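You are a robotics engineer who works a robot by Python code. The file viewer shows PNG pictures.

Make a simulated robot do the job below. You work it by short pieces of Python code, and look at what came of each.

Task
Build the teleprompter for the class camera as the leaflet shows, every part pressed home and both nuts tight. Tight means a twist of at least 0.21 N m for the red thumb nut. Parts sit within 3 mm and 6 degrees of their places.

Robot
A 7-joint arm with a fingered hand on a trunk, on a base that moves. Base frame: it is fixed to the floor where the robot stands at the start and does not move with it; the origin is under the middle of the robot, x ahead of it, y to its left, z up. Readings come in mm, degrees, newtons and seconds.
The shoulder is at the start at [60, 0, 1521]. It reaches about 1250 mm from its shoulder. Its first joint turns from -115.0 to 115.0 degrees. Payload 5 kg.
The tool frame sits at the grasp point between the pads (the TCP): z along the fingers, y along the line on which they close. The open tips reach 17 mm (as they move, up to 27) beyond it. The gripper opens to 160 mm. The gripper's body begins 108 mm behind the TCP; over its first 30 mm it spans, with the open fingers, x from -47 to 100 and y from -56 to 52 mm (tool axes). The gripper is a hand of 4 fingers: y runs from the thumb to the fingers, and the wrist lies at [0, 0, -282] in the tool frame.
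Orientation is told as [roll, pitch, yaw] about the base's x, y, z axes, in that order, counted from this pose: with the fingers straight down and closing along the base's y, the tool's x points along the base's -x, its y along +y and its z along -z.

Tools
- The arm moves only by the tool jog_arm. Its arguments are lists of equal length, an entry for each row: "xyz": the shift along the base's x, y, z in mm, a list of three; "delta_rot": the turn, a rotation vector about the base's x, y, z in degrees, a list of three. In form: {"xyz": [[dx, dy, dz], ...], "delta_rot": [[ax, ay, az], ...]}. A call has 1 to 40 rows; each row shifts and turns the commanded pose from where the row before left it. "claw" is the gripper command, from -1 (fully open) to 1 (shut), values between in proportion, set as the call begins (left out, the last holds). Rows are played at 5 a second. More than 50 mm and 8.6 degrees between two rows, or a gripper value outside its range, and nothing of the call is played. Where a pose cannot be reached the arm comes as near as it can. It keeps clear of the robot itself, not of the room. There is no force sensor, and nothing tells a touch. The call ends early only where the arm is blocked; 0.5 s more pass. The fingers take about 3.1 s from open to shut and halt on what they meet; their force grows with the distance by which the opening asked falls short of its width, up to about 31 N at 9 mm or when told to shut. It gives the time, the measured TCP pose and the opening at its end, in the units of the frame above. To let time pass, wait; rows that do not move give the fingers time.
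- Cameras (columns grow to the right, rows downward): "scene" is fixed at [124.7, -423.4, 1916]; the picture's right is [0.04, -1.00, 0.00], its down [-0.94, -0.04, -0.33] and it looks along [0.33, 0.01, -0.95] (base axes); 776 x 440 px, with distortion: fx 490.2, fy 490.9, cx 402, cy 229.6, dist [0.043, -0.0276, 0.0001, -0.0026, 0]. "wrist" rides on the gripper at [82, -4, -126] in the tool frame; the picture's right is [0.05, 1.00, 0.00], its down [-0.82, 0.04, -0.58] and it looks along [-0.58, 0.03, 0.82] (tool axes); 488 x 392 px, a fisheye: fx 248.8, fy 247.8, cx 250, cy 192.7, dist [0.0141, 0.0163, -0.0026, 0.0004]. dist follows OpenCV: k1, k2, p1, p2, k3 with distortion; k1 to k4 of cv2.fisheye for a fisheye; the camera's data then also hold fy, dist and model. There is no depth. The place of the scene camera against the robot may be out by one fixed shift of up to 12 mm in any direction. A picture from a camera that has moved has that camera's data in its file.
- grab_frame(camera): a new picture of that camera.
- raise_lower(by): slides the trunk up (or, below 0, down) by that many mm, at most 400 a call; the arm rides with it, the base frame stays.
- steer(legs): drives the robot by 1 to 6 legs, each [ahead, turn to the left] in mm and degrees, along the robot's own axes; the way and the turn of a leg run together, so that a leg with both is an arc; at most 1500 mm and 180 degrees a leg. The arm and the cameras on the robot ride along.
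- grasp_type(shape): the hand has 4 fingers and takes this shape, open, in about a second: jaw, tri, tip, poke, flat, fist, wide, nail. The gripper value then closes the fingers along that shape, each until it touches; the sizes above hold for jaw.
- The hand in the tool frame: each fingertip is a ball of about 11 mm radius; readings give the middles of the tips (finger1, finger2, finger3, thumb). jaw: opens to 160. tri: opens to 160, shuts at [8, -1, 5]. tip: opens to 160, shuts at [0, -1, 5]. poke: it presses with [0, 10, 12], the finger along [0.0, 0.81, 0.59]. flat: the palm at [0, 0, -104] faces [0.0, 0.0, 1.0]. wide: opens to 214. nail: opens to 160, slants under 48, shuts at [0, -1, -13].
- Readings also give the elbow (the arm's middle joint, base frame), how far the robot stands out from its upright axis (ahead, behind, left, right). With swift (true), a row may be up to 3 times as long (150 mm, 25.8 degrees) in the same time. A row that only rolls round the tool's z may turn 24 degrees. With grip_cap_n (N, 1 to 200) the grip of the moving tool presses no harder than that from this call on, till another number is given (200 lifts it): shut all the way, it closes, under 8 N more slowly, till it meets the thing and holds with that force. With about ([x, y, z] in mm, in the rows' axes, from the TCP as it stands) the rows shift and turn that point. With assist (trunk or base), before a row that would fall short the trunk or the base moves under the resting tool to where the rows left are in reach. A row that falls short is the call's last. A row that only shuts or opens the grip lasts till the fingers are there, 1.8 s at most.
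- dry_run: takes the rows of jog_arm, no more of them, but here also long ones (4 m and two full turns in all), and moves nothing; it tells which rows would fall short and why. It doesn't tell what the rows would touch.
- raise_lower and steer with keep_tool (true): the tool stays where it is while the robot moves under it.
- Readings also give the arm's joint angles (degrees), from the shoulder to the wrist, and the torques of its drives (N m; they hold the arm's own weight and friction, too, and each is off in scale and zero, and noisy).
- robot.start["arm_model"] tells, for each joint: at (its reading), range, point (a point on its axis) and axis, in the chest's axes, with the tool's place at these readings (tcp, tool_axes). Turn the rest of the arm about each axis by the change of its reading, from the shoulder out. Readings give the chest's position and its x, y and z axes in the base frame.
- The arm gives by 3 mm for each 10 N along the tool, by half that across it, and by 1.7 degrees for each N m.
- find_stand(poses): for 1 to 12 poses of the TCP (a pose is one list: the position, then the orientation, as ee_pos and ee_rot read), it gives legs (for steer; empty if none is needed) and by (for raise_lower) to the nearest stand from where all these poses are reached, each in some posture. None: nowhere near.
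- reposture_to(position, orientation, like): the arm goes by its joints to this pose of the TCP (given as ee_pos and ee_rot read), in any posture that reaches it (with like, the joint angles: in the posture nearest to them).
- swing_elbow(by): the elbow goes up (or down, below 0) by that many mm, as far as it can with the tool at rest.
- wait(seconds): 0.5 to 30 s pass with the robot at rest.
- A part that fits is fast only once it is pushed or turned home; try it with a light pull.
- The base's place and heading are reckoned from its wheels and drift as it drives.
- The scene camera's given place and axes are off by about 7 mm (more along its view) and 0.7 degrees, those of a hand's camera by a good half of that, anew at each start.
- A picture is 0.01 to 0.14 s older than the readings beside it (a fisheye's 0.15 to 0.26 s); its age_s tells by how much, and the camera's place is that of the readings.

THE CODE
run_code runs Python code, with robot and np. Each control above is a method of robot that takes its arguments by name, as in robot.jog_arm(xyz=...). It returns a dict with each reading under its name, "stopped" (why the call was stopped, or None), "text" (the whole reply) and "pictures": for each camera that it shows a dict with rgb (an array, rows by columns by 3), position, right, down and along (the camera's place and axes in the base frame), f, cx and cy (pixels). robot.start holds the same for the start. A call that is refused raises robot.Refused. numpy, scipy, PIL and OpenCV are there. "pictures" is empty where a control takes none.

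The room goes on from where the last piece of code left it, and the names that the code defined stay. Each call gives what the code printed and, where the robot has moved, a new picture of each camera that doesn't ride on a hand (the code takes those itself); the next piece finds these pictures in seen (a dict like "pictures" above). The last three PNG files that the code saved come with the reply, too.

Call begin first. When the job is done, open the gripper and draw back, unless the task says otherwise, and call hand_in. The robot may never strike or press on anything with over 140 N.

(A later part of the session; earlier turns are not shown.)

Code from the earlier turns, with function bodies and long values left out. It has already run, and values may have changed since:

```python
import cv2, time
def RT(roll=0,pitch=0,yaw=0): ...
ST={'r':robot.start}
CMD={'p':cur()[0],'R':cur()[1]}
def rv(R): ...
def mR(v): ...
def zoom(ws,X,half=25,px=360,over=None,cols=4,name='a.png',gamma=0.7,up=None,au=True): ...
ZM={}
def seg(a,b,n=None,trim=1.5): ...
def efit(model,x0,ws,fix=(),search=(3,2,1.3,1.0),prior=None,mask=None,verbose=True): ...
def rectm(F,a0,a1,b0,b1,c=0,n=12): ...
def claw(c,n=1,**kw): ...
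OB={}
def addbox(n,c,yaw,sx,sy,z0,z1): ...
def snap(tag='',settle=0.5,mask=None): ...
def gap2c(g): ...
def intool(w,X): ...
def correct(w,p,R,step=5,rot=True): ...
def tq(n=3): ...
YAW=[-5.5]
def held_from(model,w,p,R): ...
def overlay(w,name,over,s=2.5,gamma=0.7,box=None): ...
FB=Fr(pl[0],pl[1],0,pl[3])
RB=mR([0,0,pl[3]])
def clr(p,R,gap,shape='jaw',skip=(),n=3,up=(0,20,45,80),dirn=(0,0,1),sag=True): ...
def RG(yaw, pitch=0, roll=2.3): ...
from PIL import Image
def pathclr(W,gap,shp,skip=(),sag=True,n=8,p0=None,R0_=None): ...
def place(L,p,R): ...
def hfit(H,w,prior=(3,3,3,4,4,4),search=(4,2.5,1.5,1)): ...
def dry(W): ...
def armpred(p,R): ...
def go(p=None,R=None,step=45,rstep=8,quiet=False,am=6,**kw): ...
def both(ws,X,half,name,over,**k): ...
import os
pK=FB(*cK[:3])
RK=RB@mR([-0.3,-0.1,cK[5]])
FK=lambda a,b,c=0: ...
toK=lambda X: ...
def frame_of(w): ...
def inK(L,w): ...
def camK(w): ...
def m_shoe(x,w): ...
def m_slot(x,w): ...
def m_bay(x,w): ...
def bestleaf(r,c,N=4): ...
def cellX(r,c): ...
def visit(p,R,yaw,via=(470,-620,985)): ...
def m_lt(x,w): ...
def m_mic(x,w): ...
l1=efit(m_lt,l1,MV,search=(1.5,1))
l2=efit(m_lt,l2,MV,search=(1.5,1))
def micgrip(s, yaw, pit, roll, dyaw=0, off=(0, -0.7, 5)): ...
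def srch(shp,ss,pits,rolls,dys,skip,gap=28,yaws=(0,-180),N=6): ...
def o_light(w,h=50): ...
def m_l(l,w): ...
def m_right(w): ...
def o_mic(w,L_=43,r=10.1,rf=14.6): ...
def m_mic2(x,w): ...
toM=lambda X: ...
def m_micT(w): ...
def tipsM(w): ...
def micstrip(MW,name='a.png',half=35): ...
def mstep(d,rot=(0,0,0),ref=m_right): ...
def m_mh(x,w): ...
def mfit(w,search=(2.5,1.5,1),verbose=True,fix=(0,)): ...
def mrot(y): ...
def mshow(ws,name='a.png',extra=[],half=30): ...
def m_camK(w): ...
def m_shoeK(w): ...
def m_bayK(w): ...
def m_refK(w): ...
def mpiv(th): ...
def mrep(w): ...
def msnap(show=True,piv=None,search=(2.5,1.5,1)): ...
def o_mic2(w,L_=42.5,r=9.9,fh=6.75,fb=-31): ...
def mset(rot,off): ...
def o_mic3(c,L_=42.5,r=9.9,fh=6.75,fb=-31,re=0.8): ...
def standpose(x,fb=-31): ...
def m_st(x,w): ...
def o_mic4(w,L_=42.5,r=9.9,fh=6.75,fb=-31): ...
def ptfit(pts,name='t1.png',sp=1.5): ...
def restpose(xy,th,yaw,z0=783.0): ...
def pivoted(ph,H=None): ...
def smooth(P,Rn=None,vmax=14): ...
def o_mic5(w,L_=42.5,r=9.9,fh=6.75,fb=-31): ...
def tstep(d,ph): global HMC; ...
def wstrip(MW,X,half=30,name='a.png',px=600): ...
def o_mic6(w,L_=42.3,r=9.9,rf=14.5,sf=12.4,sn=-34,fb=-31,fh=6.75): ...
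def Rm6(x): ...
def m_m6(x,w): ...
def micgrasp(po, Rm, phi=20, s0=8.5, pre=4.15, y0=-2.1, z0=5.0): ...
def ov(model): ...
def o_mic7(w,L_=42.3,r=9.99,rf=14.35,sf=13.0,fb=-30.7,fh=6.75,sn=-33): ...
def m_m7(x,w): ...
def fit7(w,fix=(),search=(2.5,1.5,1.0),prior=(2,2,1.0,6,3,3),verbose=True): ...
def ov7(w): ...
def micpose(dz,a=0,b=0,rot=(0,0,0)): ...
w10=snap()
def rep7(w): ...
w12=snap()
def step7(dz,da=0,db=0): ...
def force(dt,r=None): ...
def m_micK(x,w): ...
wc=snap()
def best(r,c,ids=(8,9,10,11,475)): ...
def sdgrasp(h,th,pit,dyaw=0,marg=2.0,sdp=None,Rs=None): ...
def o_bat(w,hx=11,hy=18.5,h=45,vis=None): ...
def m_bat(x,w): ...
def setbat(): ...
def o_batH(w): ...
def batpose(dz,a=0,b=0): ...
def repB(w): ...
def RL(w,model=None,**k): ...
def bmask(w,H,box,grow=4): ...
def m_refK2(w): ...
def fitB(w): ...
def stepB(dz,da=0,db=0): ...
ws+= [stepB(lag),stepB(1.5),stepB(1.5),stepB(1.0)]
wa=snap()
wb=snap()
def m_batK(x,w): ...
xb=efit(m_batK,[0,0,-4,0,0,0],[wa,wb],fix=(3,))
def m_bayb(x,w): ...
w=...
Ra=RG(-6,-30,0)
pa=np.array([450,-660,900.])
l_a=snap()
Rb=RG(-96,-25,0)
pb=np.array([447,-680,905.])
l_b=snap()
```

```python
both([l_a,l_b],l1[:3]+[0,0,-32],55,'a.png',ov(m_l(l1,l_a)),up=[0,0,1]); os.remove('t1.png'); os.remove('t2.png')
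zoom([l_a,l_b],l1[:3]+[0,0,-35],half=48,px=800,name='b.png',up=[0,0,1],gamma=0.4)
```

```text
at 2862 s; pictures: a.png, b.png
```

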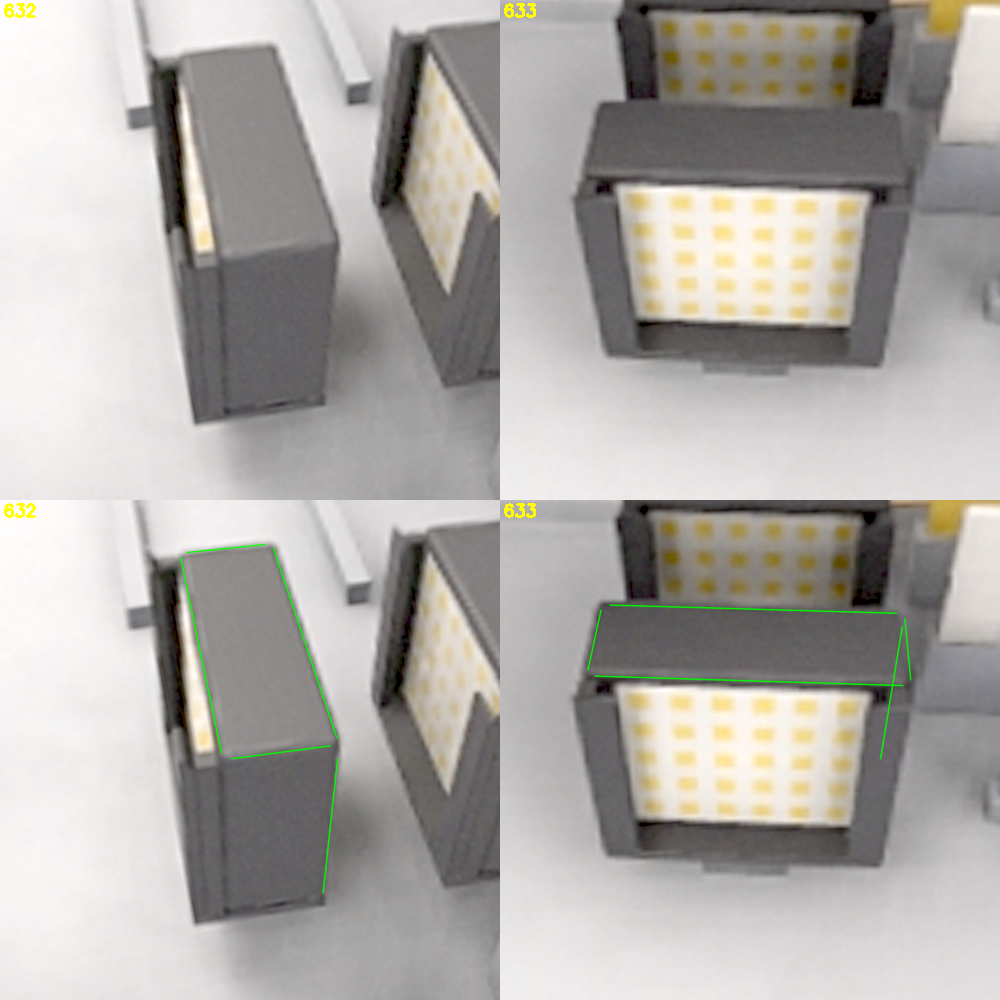

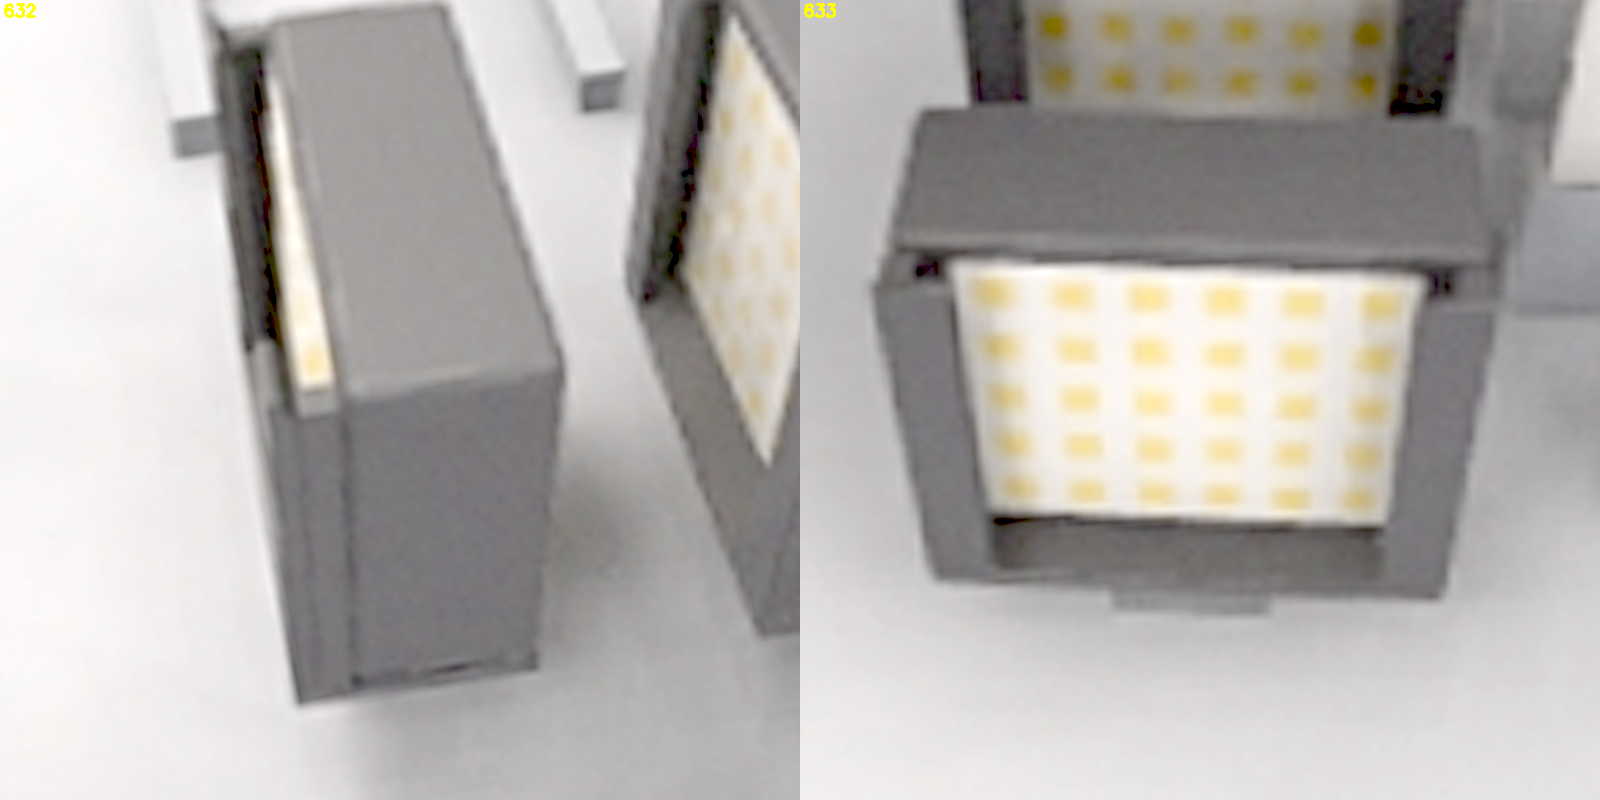

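```python
LP=dict(hx=30.4,hy=10.1,h=50.,hx2=30.8,vf=16.5,hx3=23.5,zt=3.,zb=47.)
def o_L(view,hx,hy,h,hx2,vf,hx3,zt,zb):
    L=[]
    if view=='front':
        L+=[seg([-hx+2,-hy,0],[hx-2,-hy,0],14),seg([-hx2+2,vf,-h],[hx2-2,vf,-h],14),seg([-20,hy,-zt],[20,hy,-zt],10),seg([-20,hy,-zb],[20,hy,-zb],10)]
        for s in (1,-1): L+=[seg([s*hx,-hy+2,0],[s*hx,hy-2,0],5),seg([s*hx2,vf,-5],[s*hx2,vf,-h+2],10),seg([s*hx3,vf,-4],[s*hx3,vf,-h+10],10)]
    if view in('near','far'):
        s=-1 if view=='near' else 1
        L+=[seg([-s*hx,-hy+2,0],[-s*hx,hy-2,0],7),seg([-hx+2,-hy,0],[hx-2,-hy,0],14),seg([s*hx,-hy,-3],[s*hx,-hy,-h+4],12),seg([s*hx2,-hy+2,-h],[s*hx2,vf-2,-h],8),seg([s*hx2,vf,-22],[s*hx2,vf,-h+2],8),seg([-hx+6,hy,0],[hx-6,hy,0],10)]
    if view=='back':
        L+=[seg([-hx+6,hy,0],[hx-6,hy,0],12),seg([-hx+2,-hy,-h],[hx-2,-hy,-h],14)]
        for s in (1,-1): L+=[seg([s*hx,-hy+2,0],[s*hx,hy-2,0],5),seg([s*hx,-hy,-3],[s*hx,-hy,-h+4],12)]
    return L
def m_L(x,w): return place(o_L(w['lview'],*x[6:]),x[:3],mR([0,0,x[3]])@mR([x[4],x[5],0]))
l_a['lview']='near'; l_b['lview']='front'
print(l_a['position'],l_b['position'])
xL=efit(m_L,np.r_[l1[:4],0,0,list(LP.values())],[l_a,l_b],fix=(4,5),search=(5,3,2,1.3,1))
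ims=[]
for w in (l_a,l_b):
    zoom([w],l1[:3]+[0,0,-35],half=48,px=800,name='t1.png',up=[0,0,1],gamma=0.4,over=ov(m_L(xL,w))); ims.append(np.array(Image.open('t1.png')))
cam=ZM['t1.png'][0][0]
def zray(cam,u,v,px): w,x,y,z,f=cam; d=z*f+(u-px/2)*x+(v-px/2)*y; return w['position'],d/np.linalg.norm(d)
for u,v in ((313,608),(470,614)):
    o,d=zray(cam,u,v,800); P=o+d*(785.5-o[2])/d[2]; print(mR([0,0,xL[3]]).T@(P-xL[:3]))
os.remove('t1.png'); Image.fromarray(np.hstack(ims)).save('a.png')
```

```text
[ 320.29 -650.02  963.81] [ 455.62 -552.72  978.26]
[ 448.11 -686.59  852.64   -6.47    0.      0.     30.3    10.9    50.98   30.95   17.2    22.6     1.29   43.82] mad 0.12 n 149 sd [0.06 0.07 0.18 0.15 0.17 0.06 0.25 0.07 0.15 0.09 0.23 0.27]
[ 10.13   9.24 -67.14]
[-10.42   9.12 -67.14]
at 2862 s; pictures: a.png
```

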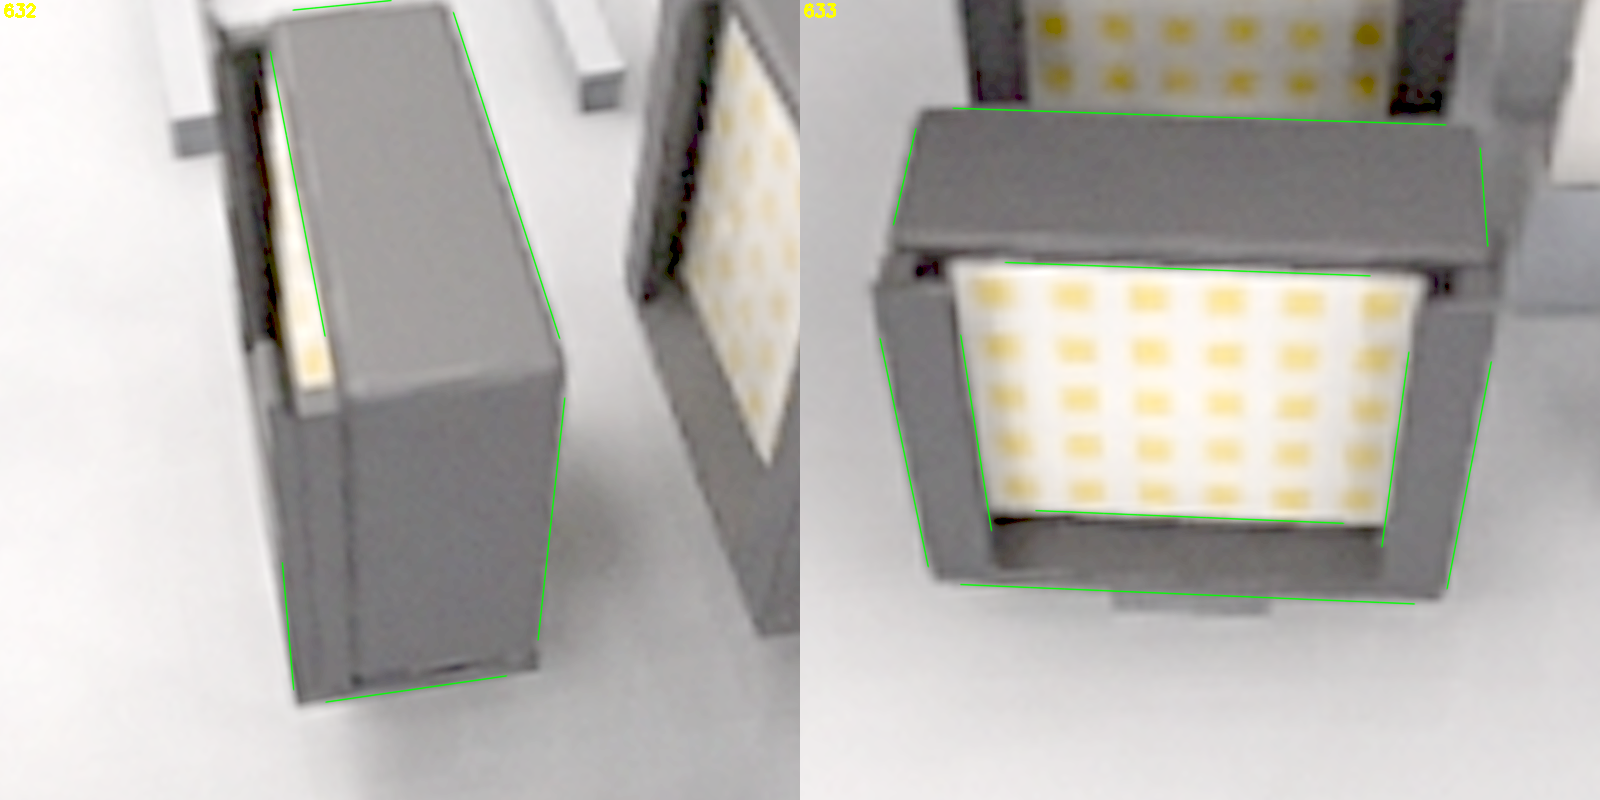

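```python
LPv=xL[6:].copy(); xL1=xL.copy()
Rg=RG(xL1[3]-90,0,1.5); DEP=13; pg=xL1[:3]+[0,0,-DEP]-Rg@[0,-1.1,5]
print(clr(pg,Rg,72,'tip',skip=('light1',),n=4))
go(pg+[0,0,50],Rg,step=20,quiet=True); claw(gap2c(72),3)
go(pg+[0,0,22],step=10,quiet=True); w=snap(); w['lview']='front'; FIXL=(2,4,5,6,7,8,9,10,11,12,13)
x=efit(m_L,xL1,[w],fix=FIXL,search=(4,2.5,1.5,1))
pg=x[:3]+[0,0,-DEP]-Rg@[0,-1.1,5]; correct(w,pg,Rg,step=6); w=snap(); w['lview']='front'; x=efit(m_L,x,[w],fix=FIXL,search=(4,2.5,1.5,1))
print(intool(w,x[:3]+[0,0,-DEP]),w['tips'].ravel())
overlay(w,'a.png',ov(m_L(x,w)),s=2.5)
```

```text
[(6.5, 'light1r2'), (9.3, 'light1r1'), (17.8, 'sd'), (27.4, 'light2r2')]
[ 447.42 -687.95  852.64   -6.3     0.      0.     30.3    10.9    50.98   30.95   17.2    22.6     1.29   43.82] mad 0.23 n 92 sd [0.06 0.05 0.23]
[ 448.1  -687.89  852.64   -6.17    0.      0.     30.3    10.9    50.98   30.95   17.2    22.6     1.29   43.82] mad 0.14 n 88 sd [0.05 0.05 0.19]
[-0.45 -0.91  4.59] [ 29.7 125.1 -15.7   0.   45.7   6.6 -30.4 124.5 -14.4   0.1 -48.3   4.1]
at 2869 s; pictures: scene, a.png
```

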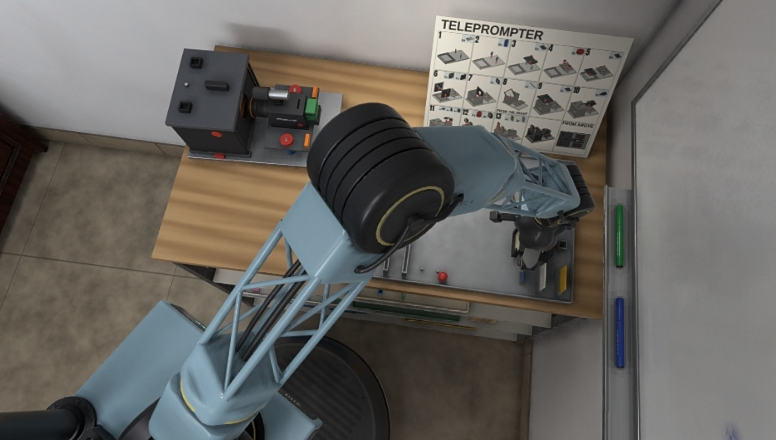

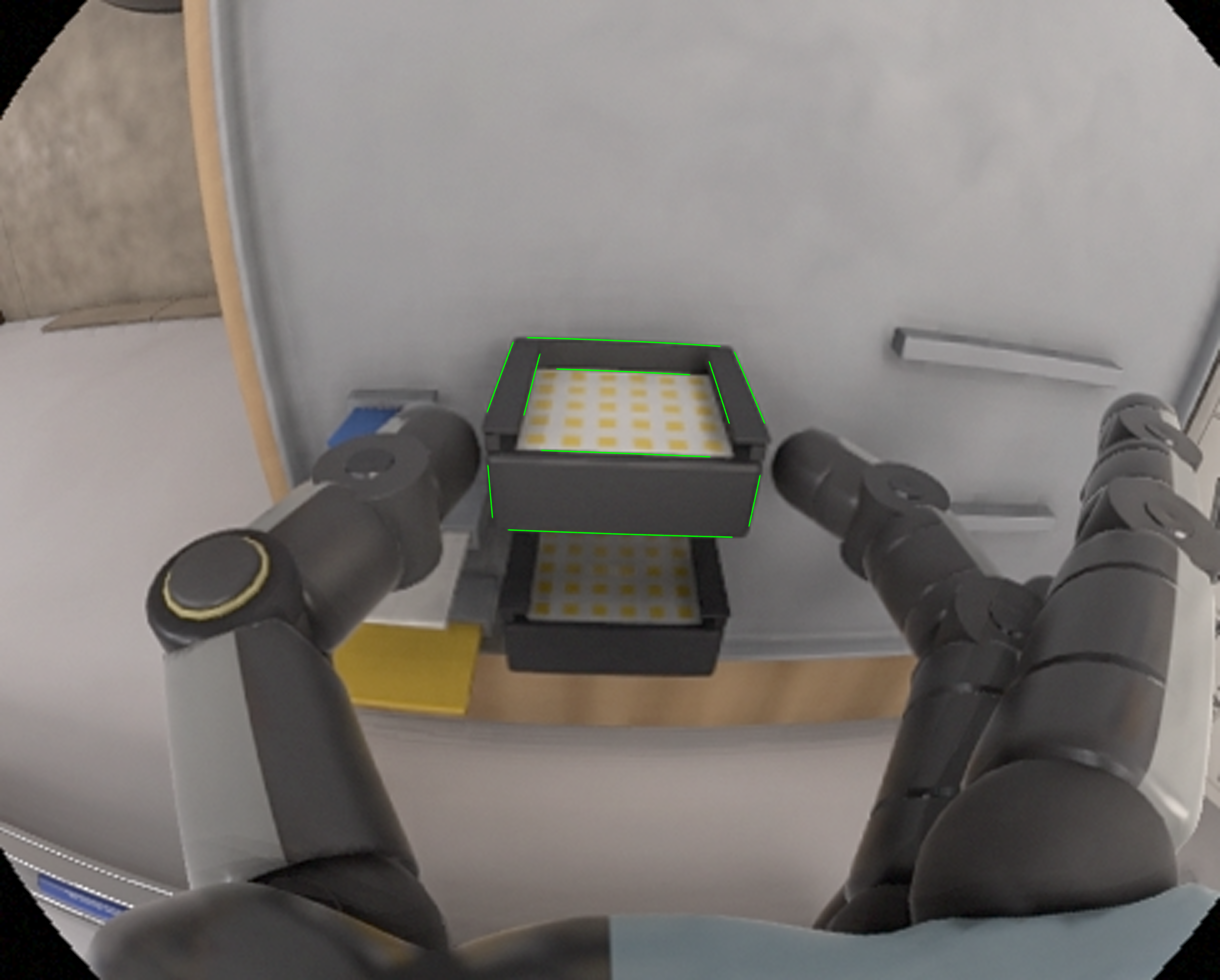

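```python
x0=x.copy()
claw(1,1,grip_cap_n=5); claw(1,2); claw(1,2,grip_cap_n=12); print(ST['r']['finger_gap'])
wg=snap(); wg['lview']='front'; xg=efit(m_L,x0,[wg],fix=(2,4,6,7,8,9,10,11,12,13))
def o_Lf(w): return o_L('front',*LPv)
def RL_(x): return mR([0,0,x[3]])@mR([x[4],x[5],0])
HL=held_from(o_Lf,wg,xg[:3],RL_(xg)); HL.R0=HL.R.copy(); print(HL.p,wg['tips'].ravel())
t0=tq(3)
def m_l2f(w): return place(o_L('front',*LPv),np.array(l2[:3])+[0,-0.5,0],mR([0,0,l2[3]]))
for i in range(3):
    go(CMD['p']+[0,0,2.5],step=1.5,quiet=True); t=tq(2); w=snap(settle=0); print('lag',w['tp']-w['cmd_p'],'F',force(t-t0))
hfit(HL,w,prior=(1,1,1,2,4,2))
im=[cv2.resize(v['rgb'],None,fx=1.6,fy=1.6,interpolation=cv2.INTER_CUBIC) for v in (wg,w)]; Image.fromarray(np.hstack(im)).save('a.png')
```

```text
56.2
[ 449.48 -688.01  852.64   -6.12    0.      1.29   30.3    10.9    50.98   30.95   17.2    22.6     1.29   43.82] mad 0.16 n 85 sd [0.1  0.05 0.21 0.24]
[-0.42  0.8  -8.42] [ 30.3  96.    4.3   0.4  37.7   5.3 -30.3  95.2   4.   -0.8 -41.1   3.4]
lag [-1.02 -0.84 -2.87] F [-1.87  1.89  1.76]
lag [-1.17  0.04 -1.35] F [-1.35  0.34  0.78]
lag [ 0.03 -0.14 -2.89] F [-0.29 -0.23 -0.8 ]
t 2879.4 gap 56.2 H.p [ 0.03  0.87 -9.13] H.rot [ 0.1  -0.24  0.23] tips in part [ 94.65  29.99  -8.73  37.47   0.6  -12.66  94.13 -29.6  -10.38 -41.32  -0.89 -14.51]
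at 2879 s; pictures: scene, a.png
```

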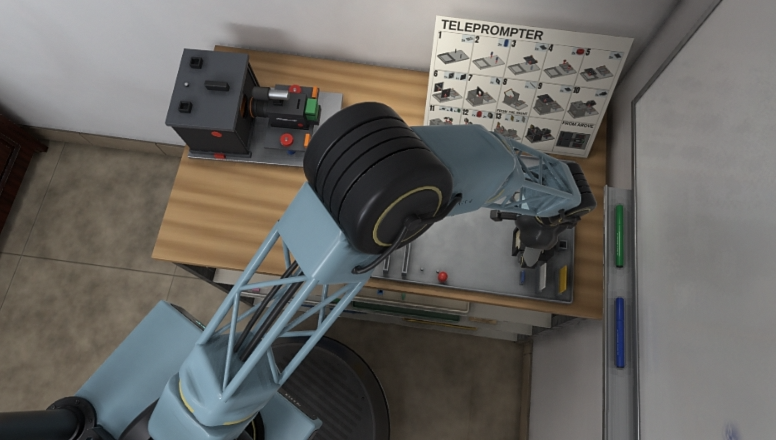

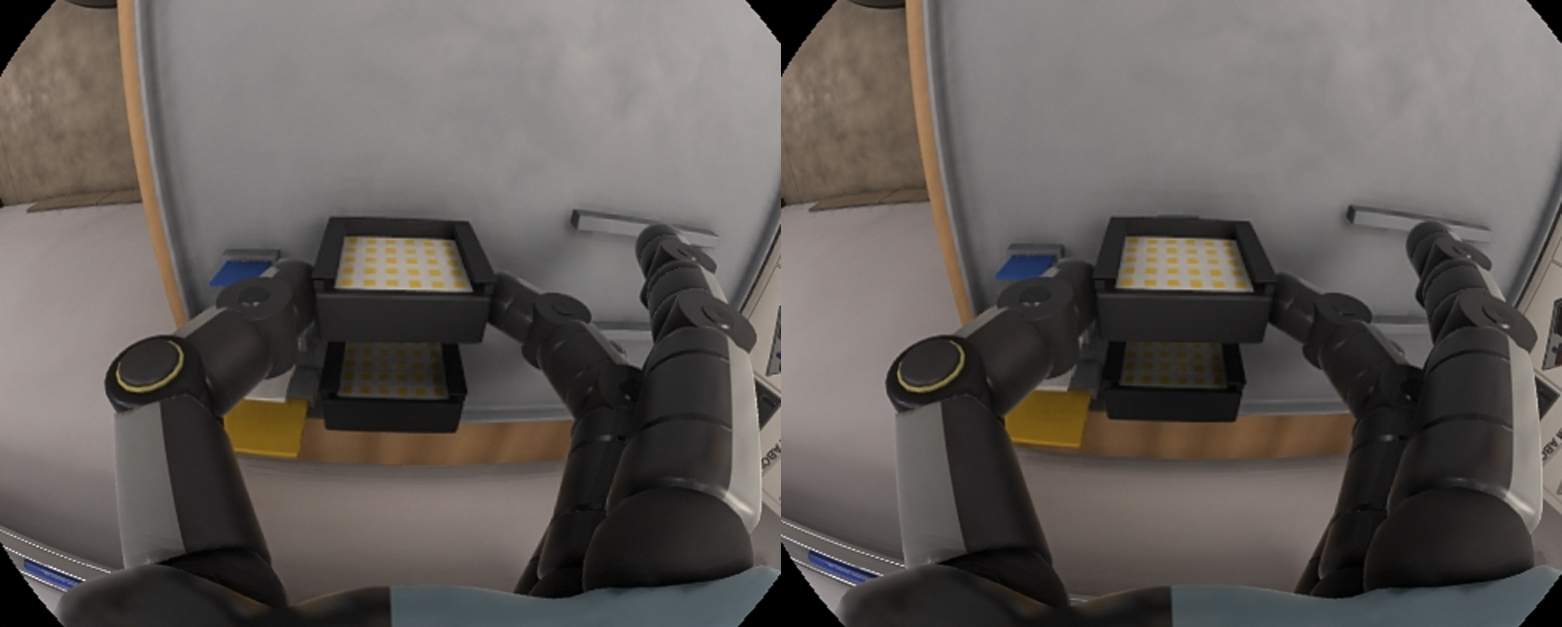

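```python
for i in range(4):
    go(CMD['p']+[0,0,4],step=2,quiet=True); t=tq(2); w=snap(settle=0); F=force(t-t0); print('lag',w['tp']-w['cmd_p'],'F',F)
    if F[2]>6: break
w_=w
if F[2]<6: go(CMD['p']+[0,0,20],step=5,quiet=True); w=snap(); hfit(HL,w,prior=(1,1,1,2,4,2)); print(rv(HL.world(w)[1]))
im=[cv2.resize(v['rgb'],None,fx=1.6,fy=1.6,interpolation=cv2.INTER_CUBIC) for v in (w_,w)]; Image.fromarray(np.hstack(im)).save('a.png')
```

```text
lag [-0.88  0.14 -1.63] F [-0.78  1.05  0.5 ]
lag [-0.54  0.74 -1.07] F [ 0.48 -1.2  -2.43]
lag [ 0.34 -0.14 -2.6 ] F [-1.06  1.15  0.8 ]
lag [-0.51 -0.49 -1.31] F [-0.32 -1.   -1.06]
t 2888.0 gap 56.2 H.p [ 0.12  0.97 -9.26] H.rot [ 0.17 -0.27  0.3 ] tips in part [ 94.53  30.02  -8.73  37.4    0.56 -12.74  94.09 -29.57 -10.4  -41.39  -1.02 -14.7 ]
[-0.13  1.47 -6.48]
at 2888 s; pictures: scene, a.png
```

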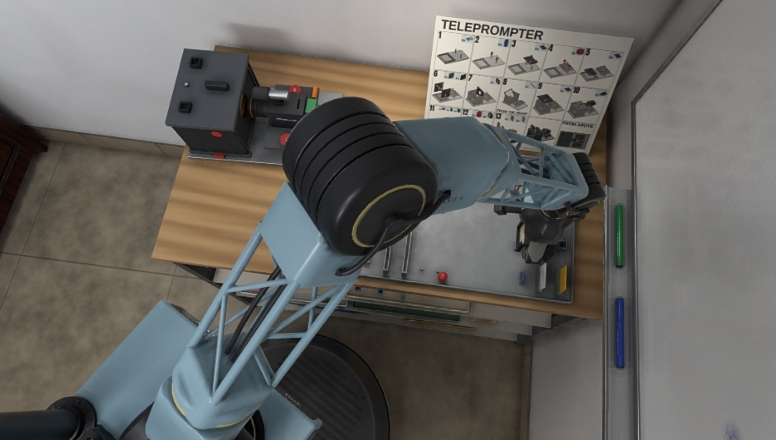

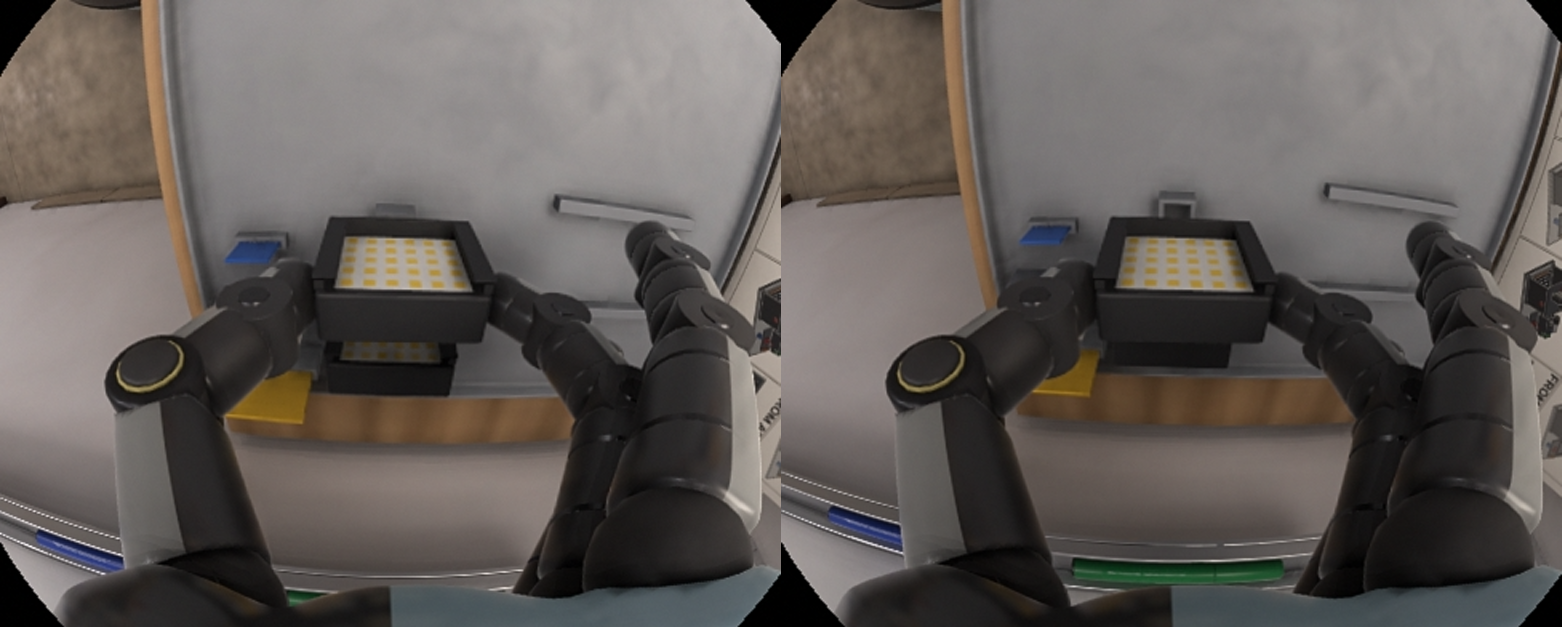

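```python
go(CMD['p']+[0,10,45],step=12,quiet=True)
Rpark=mR([0,0,-3.4]); ppark=np.array([490,-170,846.1])
pT,RT_=HL.toolpose(ppark+[0,0,80],Rpark); smooth([np.array([470,-420,pT[2]+10]),pT],RT_,vmax=22)
pT,RT_=HL.toolpose(ppark+[0,0,15],Rpark); go(pT,RT_,step=12,quiet=True)
w=snap(); hfit(HL,w,prior=(1,1,1,2,4,2)); print(HL.world(w)[0],rv(HL.world(w)[1]))
correct(w,*HL.toolpose(ppark+[0,0,6],Rpark),step=4)
w=snap(); hfit(HL,w,prior=(1,1,1,2,4,2)); print(HL.world(w)[0],rv(HL.world(w)[1]))
overlay(w,'a.png',HL.over(w),s=2)
```

```text
t 2899.2 gap 56.2 H.p [-0.09  0.91 -8.86] H.rot [ 0.02 -0.38  0.2 ] tips in part [ 93.47  30.87  -7.96  37.4    0.73 -12.44  94.05 -29.51 -10.31 -41.4   -0.72 -14.19]
[ 488.93 -169.62  859.  ] [ 0.28 -0.38 -2.91]
t 2900.5 gap 56.2 H.p [-0.22  0.82 -8.71] H.rot [-0.02 -0.21  0.21] tips in part [ 93.54  30.98  -7.97  37.47   0.82 -12.32  94.12 -29.4  -10.15 -41.33  -0.63 -14.  ]
[ 490.51 -170.44  852.8 ] [-0.1   0.06 -3.39]
at 2901 s; pictures: scene, a.png
```

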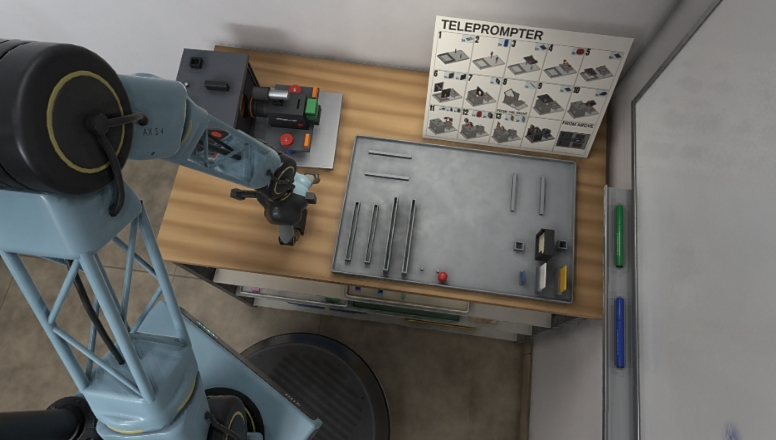

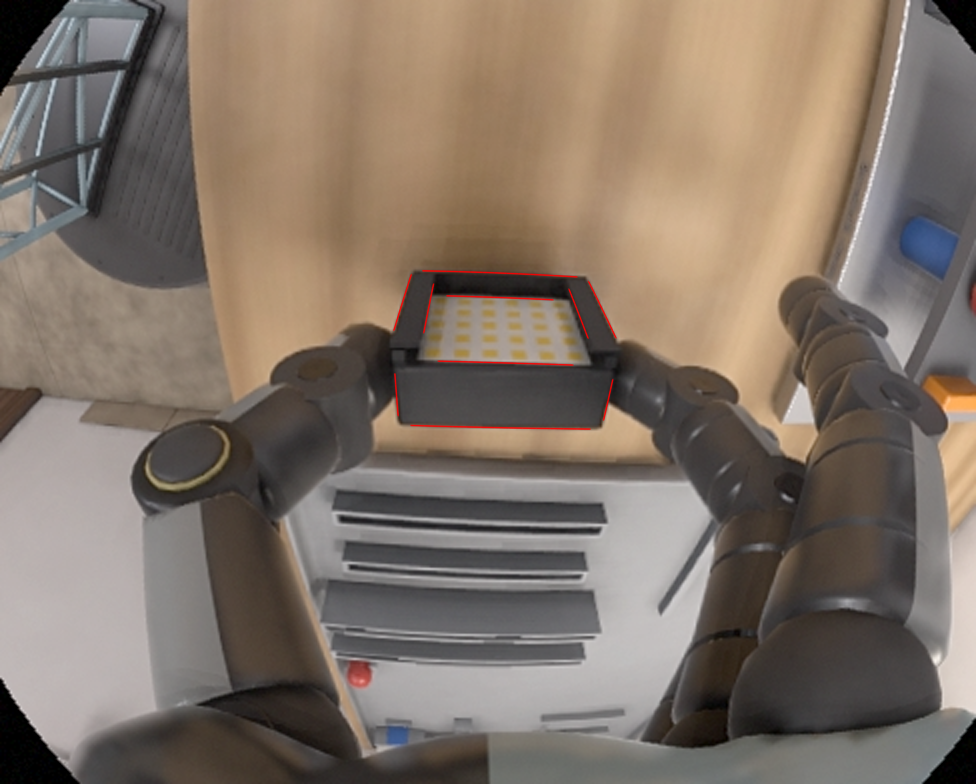

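```python
t0=tq(3)
for i in range(8):
    go(CMD['p']+[0,0,-1.5],step=1.5,quiet=True); t=tq(2); w=snap(settle=0); F=force(t-t0); print('cmd %.1f'%CMD['p'][2],'lag',np.array(ST['r']['ee_pos'])-CMD['p'],'F',F,'top',HL.world(w)[0])
    if F[2]<-4.5: break
hfit(HL,w,prior=(1,1,1,2,4,2)); print(HL.world(w)[0],rv(HL.world(w)[1]))
```

```text
cmd 843.4 lag [-0.59  0.05 -1.71] F [ 0.61 -0.75 -1.15] top [ 489.49 -170.59  850.7 ]
cmd 841.9 lag [-0.79 -0.25 -0.81] F [-1.17  1.02 -0.01] top [ 490.23 -170.34  848.85]
cmd 840.4 lag [-0.49  0.05 -0.51] F [-0.97  1.18  1.93] top [ 489.72 -170.6   848.27]
cmd 838.9 lag [-0.39  0.15  0.59] F [-0.39  0.25 -3.37] top [ 489.85 -170.55  847.87]
cmd 837.4 lag [-0.19  0.85  1.39] F [-0.28  1.17 -7.24] top [ 490.22 -169.73  847.23]
t 2909.1 gap 56.3 H.p [-0.12  0.74 -9.35] H.rot [-0.21 -0.34  0.01] tips in part [ 93.72  30.6   -8.84  37.54   0.63 -13.08  94.1  -29.78 -11.16 -41.27  -0.56 -14.51]
[ 490.12 -169.62  847.87] [-0.23 -0.08 -3.28]
at 2909 s; pictures: scene
```

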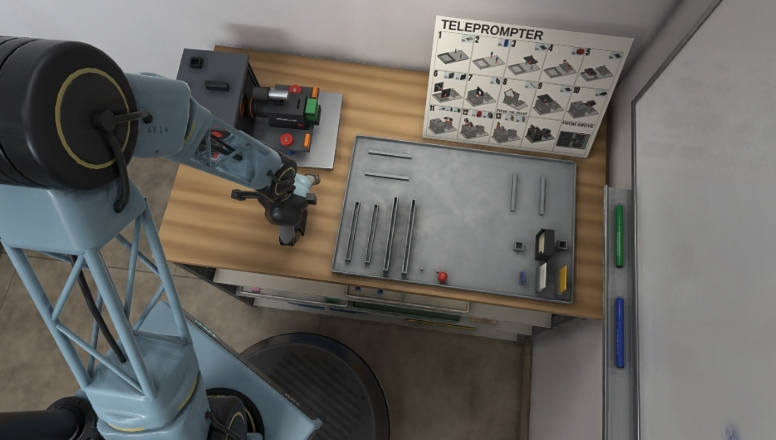

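```python
go(CMD['p']+[0,0,2.0],step=1.5,quiet=True); claw(1,2,grip_cap_n=3); robot.wait(seconds=0.5)
claw(gap2c(66),3); w=snap(); w['lview']='front'
x=efit(m_L,np.r_[490.1,-170,848,-3.3,0,0,LPv],[w],fix=(6,7,8,9,10,11,12,13),prior=[3,3,1,3,5,5]+[1]*8)
robot.wait(seconds=2); w=snap(); w['lview']='front'; x=efit(m_L,x,[w],fix=(6,7,8,9,10,11,12,13),prior=[3,3,1,3,5,5]+[1]*8); print(w['gap'],w['tips'].ravel())
overlay(w,'a.png',ov(m_L(x,w)),s=2)
```

```text
[ 489.97 -169.41  848.15   -3.34   -0.13    0.24   30.3    10.9    50.98   30.95   17.2    22.6     1.29   43.82] mad 0.15 n 96 sd [0.09 0.14 0.2  0.2  0.15 0.2 ]
[ 489.93 -169.37  848.17   -3.31   -0.13    0.17   30.3    10.9    50.98   30.95   17.2    22.6     1.29   43.82] mad 0.12 n 95 sd [0.09 0.14 0.19 0.2  0.15 0.2 ]
65.4 [ 29.2 125.3 -14.9  -0.5  42.9   5.9 -29.7 122.8 -13.2   0.4 -45.4   4.4]
at 2916 s; pictures: scene, a.png
```

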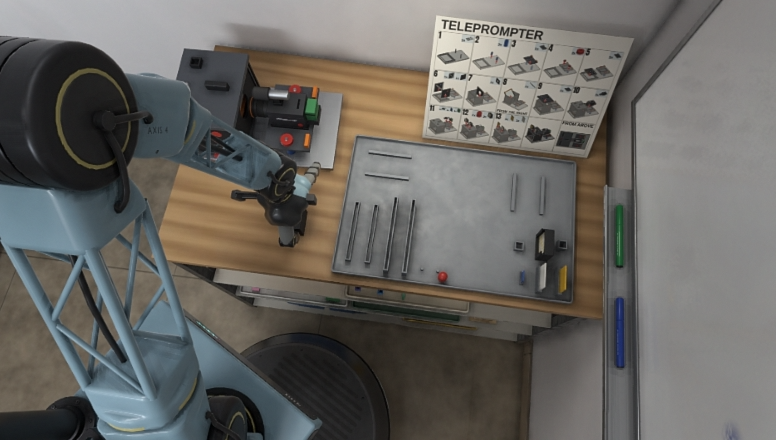

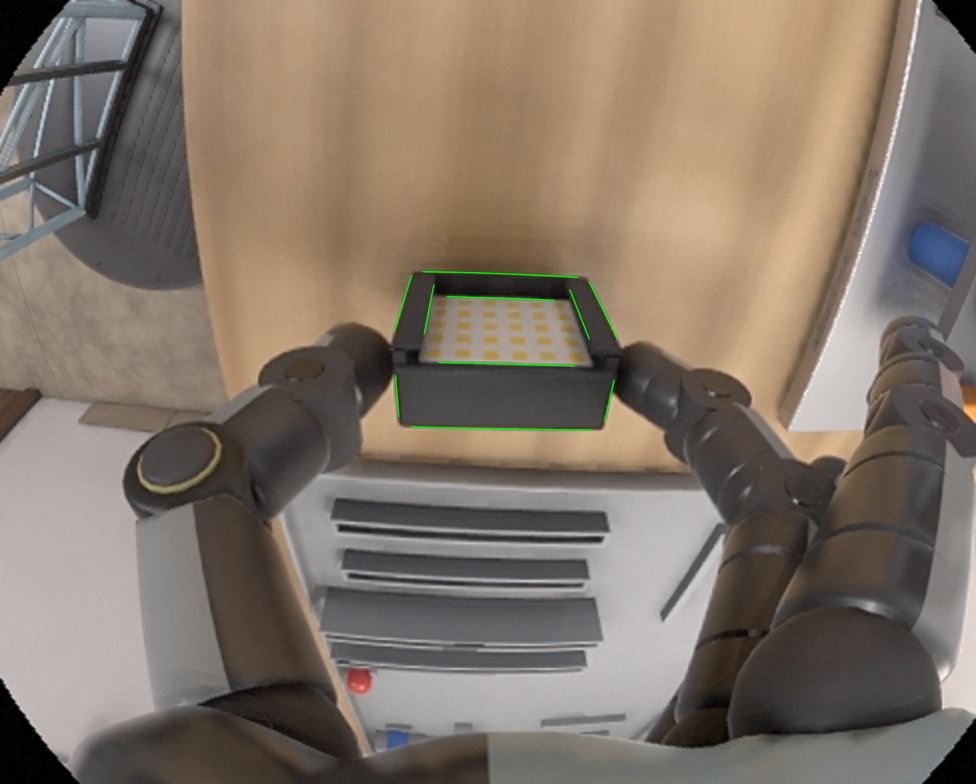

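```python
xP=x.copy(); claw(gap2c(90),3,grip_cap_n=200); go(CMD['p']+[0,0,60],step=10,quiet=True)
for k in ['light1','light1r1','light1r2']: OB.pop(k)
addbox('parked',xP[:2]+mR([0,0,xP[3]])[:2,1]*3.5,xP[3],62,29,779,848.5); addbox('light1h',xL1[:2],xL1[3],21,21,785,800)
claw(gap2c(140),3)
V=[(np.array([490,-130,880.]),RG(-93.3,-35,0)),(np.array([470,-170,930.]),RG(-45,-15,0)),(np.array([455,-170,880.]),RG(-3.3,-40,0)),(np.array([470,-190,930.]),RG(40,-15,0)),(np.array([490,-205,885.]),RG(80,-35,0))]
print(pathclr(V,140,'tip'),dry(V))
```

```text
[(45.0, 'cplate'), (47.6, 'parked'), (54.4, 'parked'), (54.5, 'parked'), (46.2, 'parked')] would fall short: row 3, 4 (row 3: joint 4 at its end (1 is at the shoulder); short by 44.0 mm and 40.0 degrees; another posture of the arm reaches the last pose; with assist the robot looks for a place from which the rows are in reach)
fingertips at the last pose, as now bent (base frame): [[361.0, -217.0, 879.0], [411.0, -188.0, 879.0], [373.0, -168.0, 911.0], [572.0, -217.0, 880.0]]
at 2921 s; pictures: scene
```

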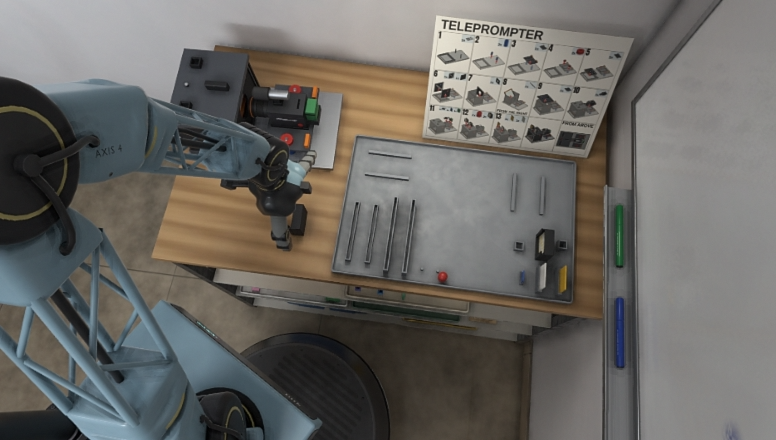

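```python
V=[(np.array([490,-130,880.]),RG(-93.3,-35,0)),(np.array([490,-170,935.]),RG(-135,-15,0)),(np.array([500,-190,900.]),RG(-183.3,-25,0)),(np.array([490,-200,935.]),RG(-225,-15,0)),(np.array([490,-205,885.]),RG(-268,-35,0))]
print(pathclr(V,140,'tip'),dry(V),[armpred(*v) for v in V])
```

```text
[(45.0, 'cplate'), (45.0, 'nutN'), (53.4, 'parked'), (55.2, 'parked'), (52.3, 'parked')] every row is in reach
fingertips at the last pose, as now bent (base frame): [[367.0, -243.0, 879.0], [409.0, -205.0, 879.0], [368.0, -193.0, 911.0], [573.0, -199.0, 880.0]] [(274.8, 'shelf'), (220.1, 'shelf'), (171.1, 'shelf'), (208.5, 'shelf'), (248.2, 'shelf')]
at 2921 s; pictures: scene
```

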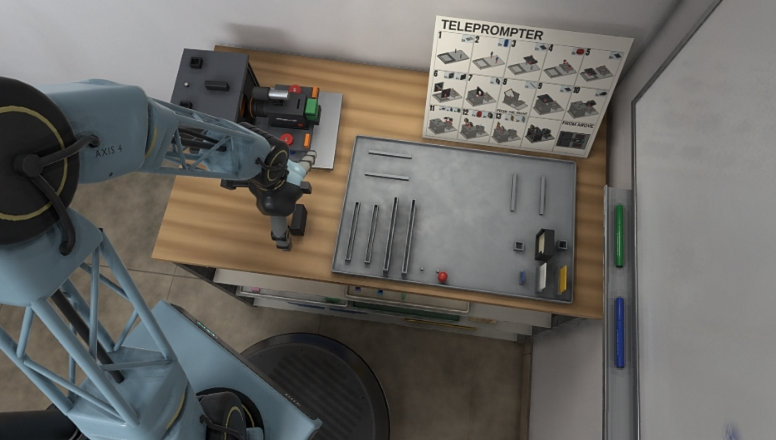

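```python
LV=[]
for i,(p,R) in enumerate(V):
    r=go(p,R,step=20,rstep=6,quiet=True)
    if ST['r']['stopped']: print('stop'); break
    if i%2==0: LV.append(snap())
YAW[0]=-268
for w,v in zip(LV,('front','far','back')): w['lview']=v
zoom(LV,xP[:3]+[0,0,-38],half=48,px=560,name='a.png',up=[0,0,1],gamma=0.4)
print(ST['r']['joint angles'])
```

```text
[-43.7, 44.4, -45.0, 124.5, 62.9, 70.4, 95.1]
at 2933 s; pictures: scene, a.png
```

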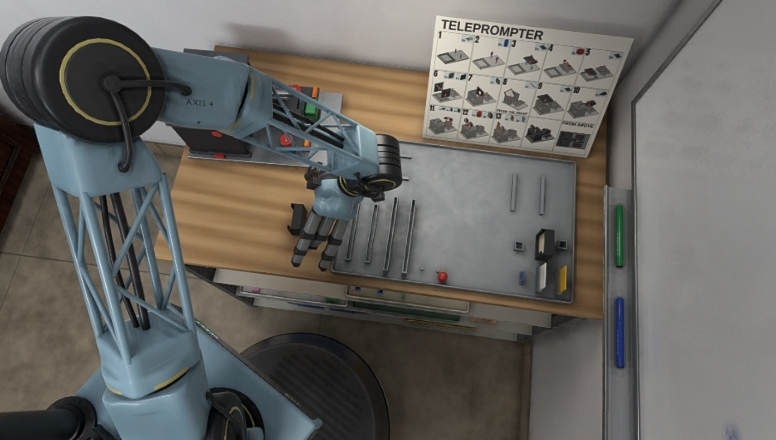

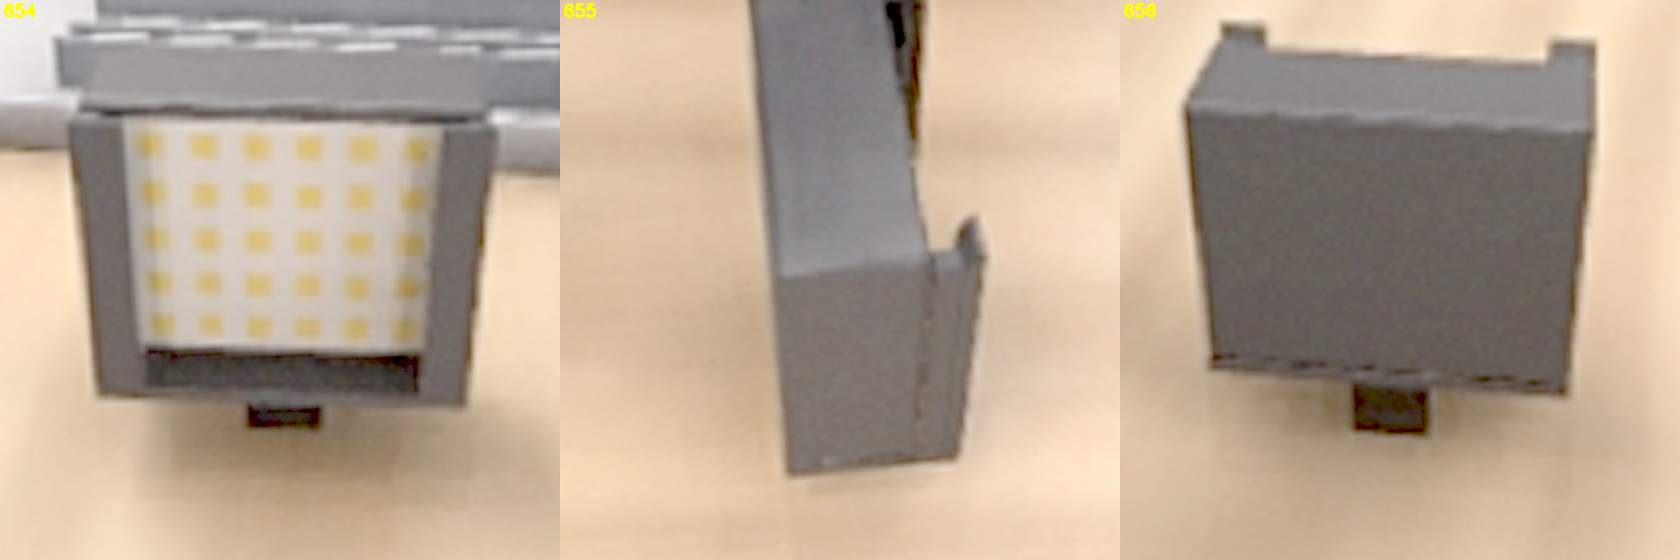

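```python
def o_L2(view,hx,hy,h,hx2,vf,hx3,zt,zb,fh,fv,Ht,vl=0.7):
    L=[]
    if view=='front':
        L+=[seg([-hx+2,-hy,0],[hx-2,-hy,0],14),seg([-hx2+2,vf,-h],[-10,vf,-h],6),seg([10,vf,-h],[hx2-2,vf,-h],6),seg([-20,hy+vl,-zt],[20,hy+vl,-zt],10),seg([-20,hy+vl,-zb],[20,hy+vl,-zb],10)]
        for s in (1,-1): L+=[seg([s*hx,-hy+2,0],[s*hx,hy-2,0],5),seg([s*hx2,vf,-5],[s*hx2,vf,-h+2],10),seg([s*hx3,vf,-4],[s*hx3,vf,-h+10],10)]
    if view in('near','far'):
        s=-1 if view=='near' else 1
        L+=[seg([-s*hx,-hy+2,0],[-s*hx,hy-2,0],7),seg([-hx+2,-hy,0],[hx-2,-hy,0],14),seg([s*hx,-hy,-3],[s*hx,-hy,-h+4],12),seg([s*hx2,-hy+2,-h],[s*hx2,vf-2,-h],8),seg([s*hx2,vf,-22],[s*hx2,vf,-h+2],8)]
        if view=='far': L+=[seg([5,hy,0],[hx-3,hy,0],8)]
    if view=='back':
        L+=[seg([-20,hy,0],[20,hy,0],12),seg([-hx+2,-hy,-h],[-10,-hy,-h],7),seg([10,-hy,-h],[hx-2,-hy,-h],7)]
        for s in (1,-1): L+=[seg([s*hx,-hy+2,0],[s*hx,hy-2,0],5),seg([s*hx,-hy,-3],[s*hx,-hy,-h+4],12),seg([s*(hx3+1.5),vf,0],[s*(hx2-1.5),vf,0],3)]
    return L
def o_foot(view,hx,hy,h,hx2,vf,hx3,zt,zb,fh,fv,Ht,vl=0.7,up=4):
    if view not in('front','back'): return []
    s=1 if view=='front' else -1
    return [seg([-fh+1,fv+s*fh,-Ht],[fh-1,fv+s*fh,-Ht],8),seg([-fh,fv+s*fh,-Ht+1],[-fh,fv+s*fh,-Ht+up],4),seg([fh,fv+s*fh,-Ht+1],[fh,fv+s*fh,-Ht+up],4)]
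LW=[l_a,l_b]+LV
def m_all(x,w):
    i=[id(v) for v in LW].index(id(w)); d=x[:11]; o=x[19+3*i:22+3*i]; q=x[11:15] if i<2 else x[15:19]
    return place(o_L2(w['lview'],*d)+(o_foot(w['lview'],*d) if i>=2 else []),q[:3]+o,mR([0,0,q[3]]))
x0=np.r_[30.3,10.3,51,30.9,17.3,22.6,1.5,43.8,7,0,68,xL1[:4],xP[:4],np.zeros(15)]
xa=efit(m_all,x0,LW,search=(4,2.5,1.5,1),prior=[3]*19+[0.7]*15,verbose=False)
print(dict(zip('hx,hy,h,hx2,vf,hx3,zt,zb,fh,fv,Ht'.split(','),np.round(xa[:11],2))),xa[11:19],xa[19:].reshape(-1,3))
ims=[]
for w in LV:
    zoom([w],xP[:3]+[0,0,-33],half=50,px=560,name='t1.png',up=[0,0,1],gamma=0.4,over=ov(m_all(xa,w))); ims.append(np.array(Image.open('t1.png')))
os.remove('t1.png'); Image.fromarray(np.hstack(ims)).save('a.png')
```

```text
{'hx': np.float64(30.41), 'hy': np.float64(10.78), 'h': np.float64(50.84), 'hx2': np.float64(30.94), 'vf': np.float64(18.19), 'hx3': np.float64(22.77), 'zt': np.float64(1.72), 'zb': np.float64(44.4), 'fh': np.float64(6.9), 'fv': np.float64(0.01), 'Ht': np.float64(66.07)} [ 448.17 -687.24  852.23   -6.27  488.98 -170.94  847.82   -3.38] [[ 0.07  0.43 -0.09]
 [-0.07 -0.61  0.07]
 [ 0.01  0.12 -0.38]
 [-0.29  0.17 -0.07]
 [ 0.21 -0.66  0.79]]
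at 2933 s; pictures: a.png
```

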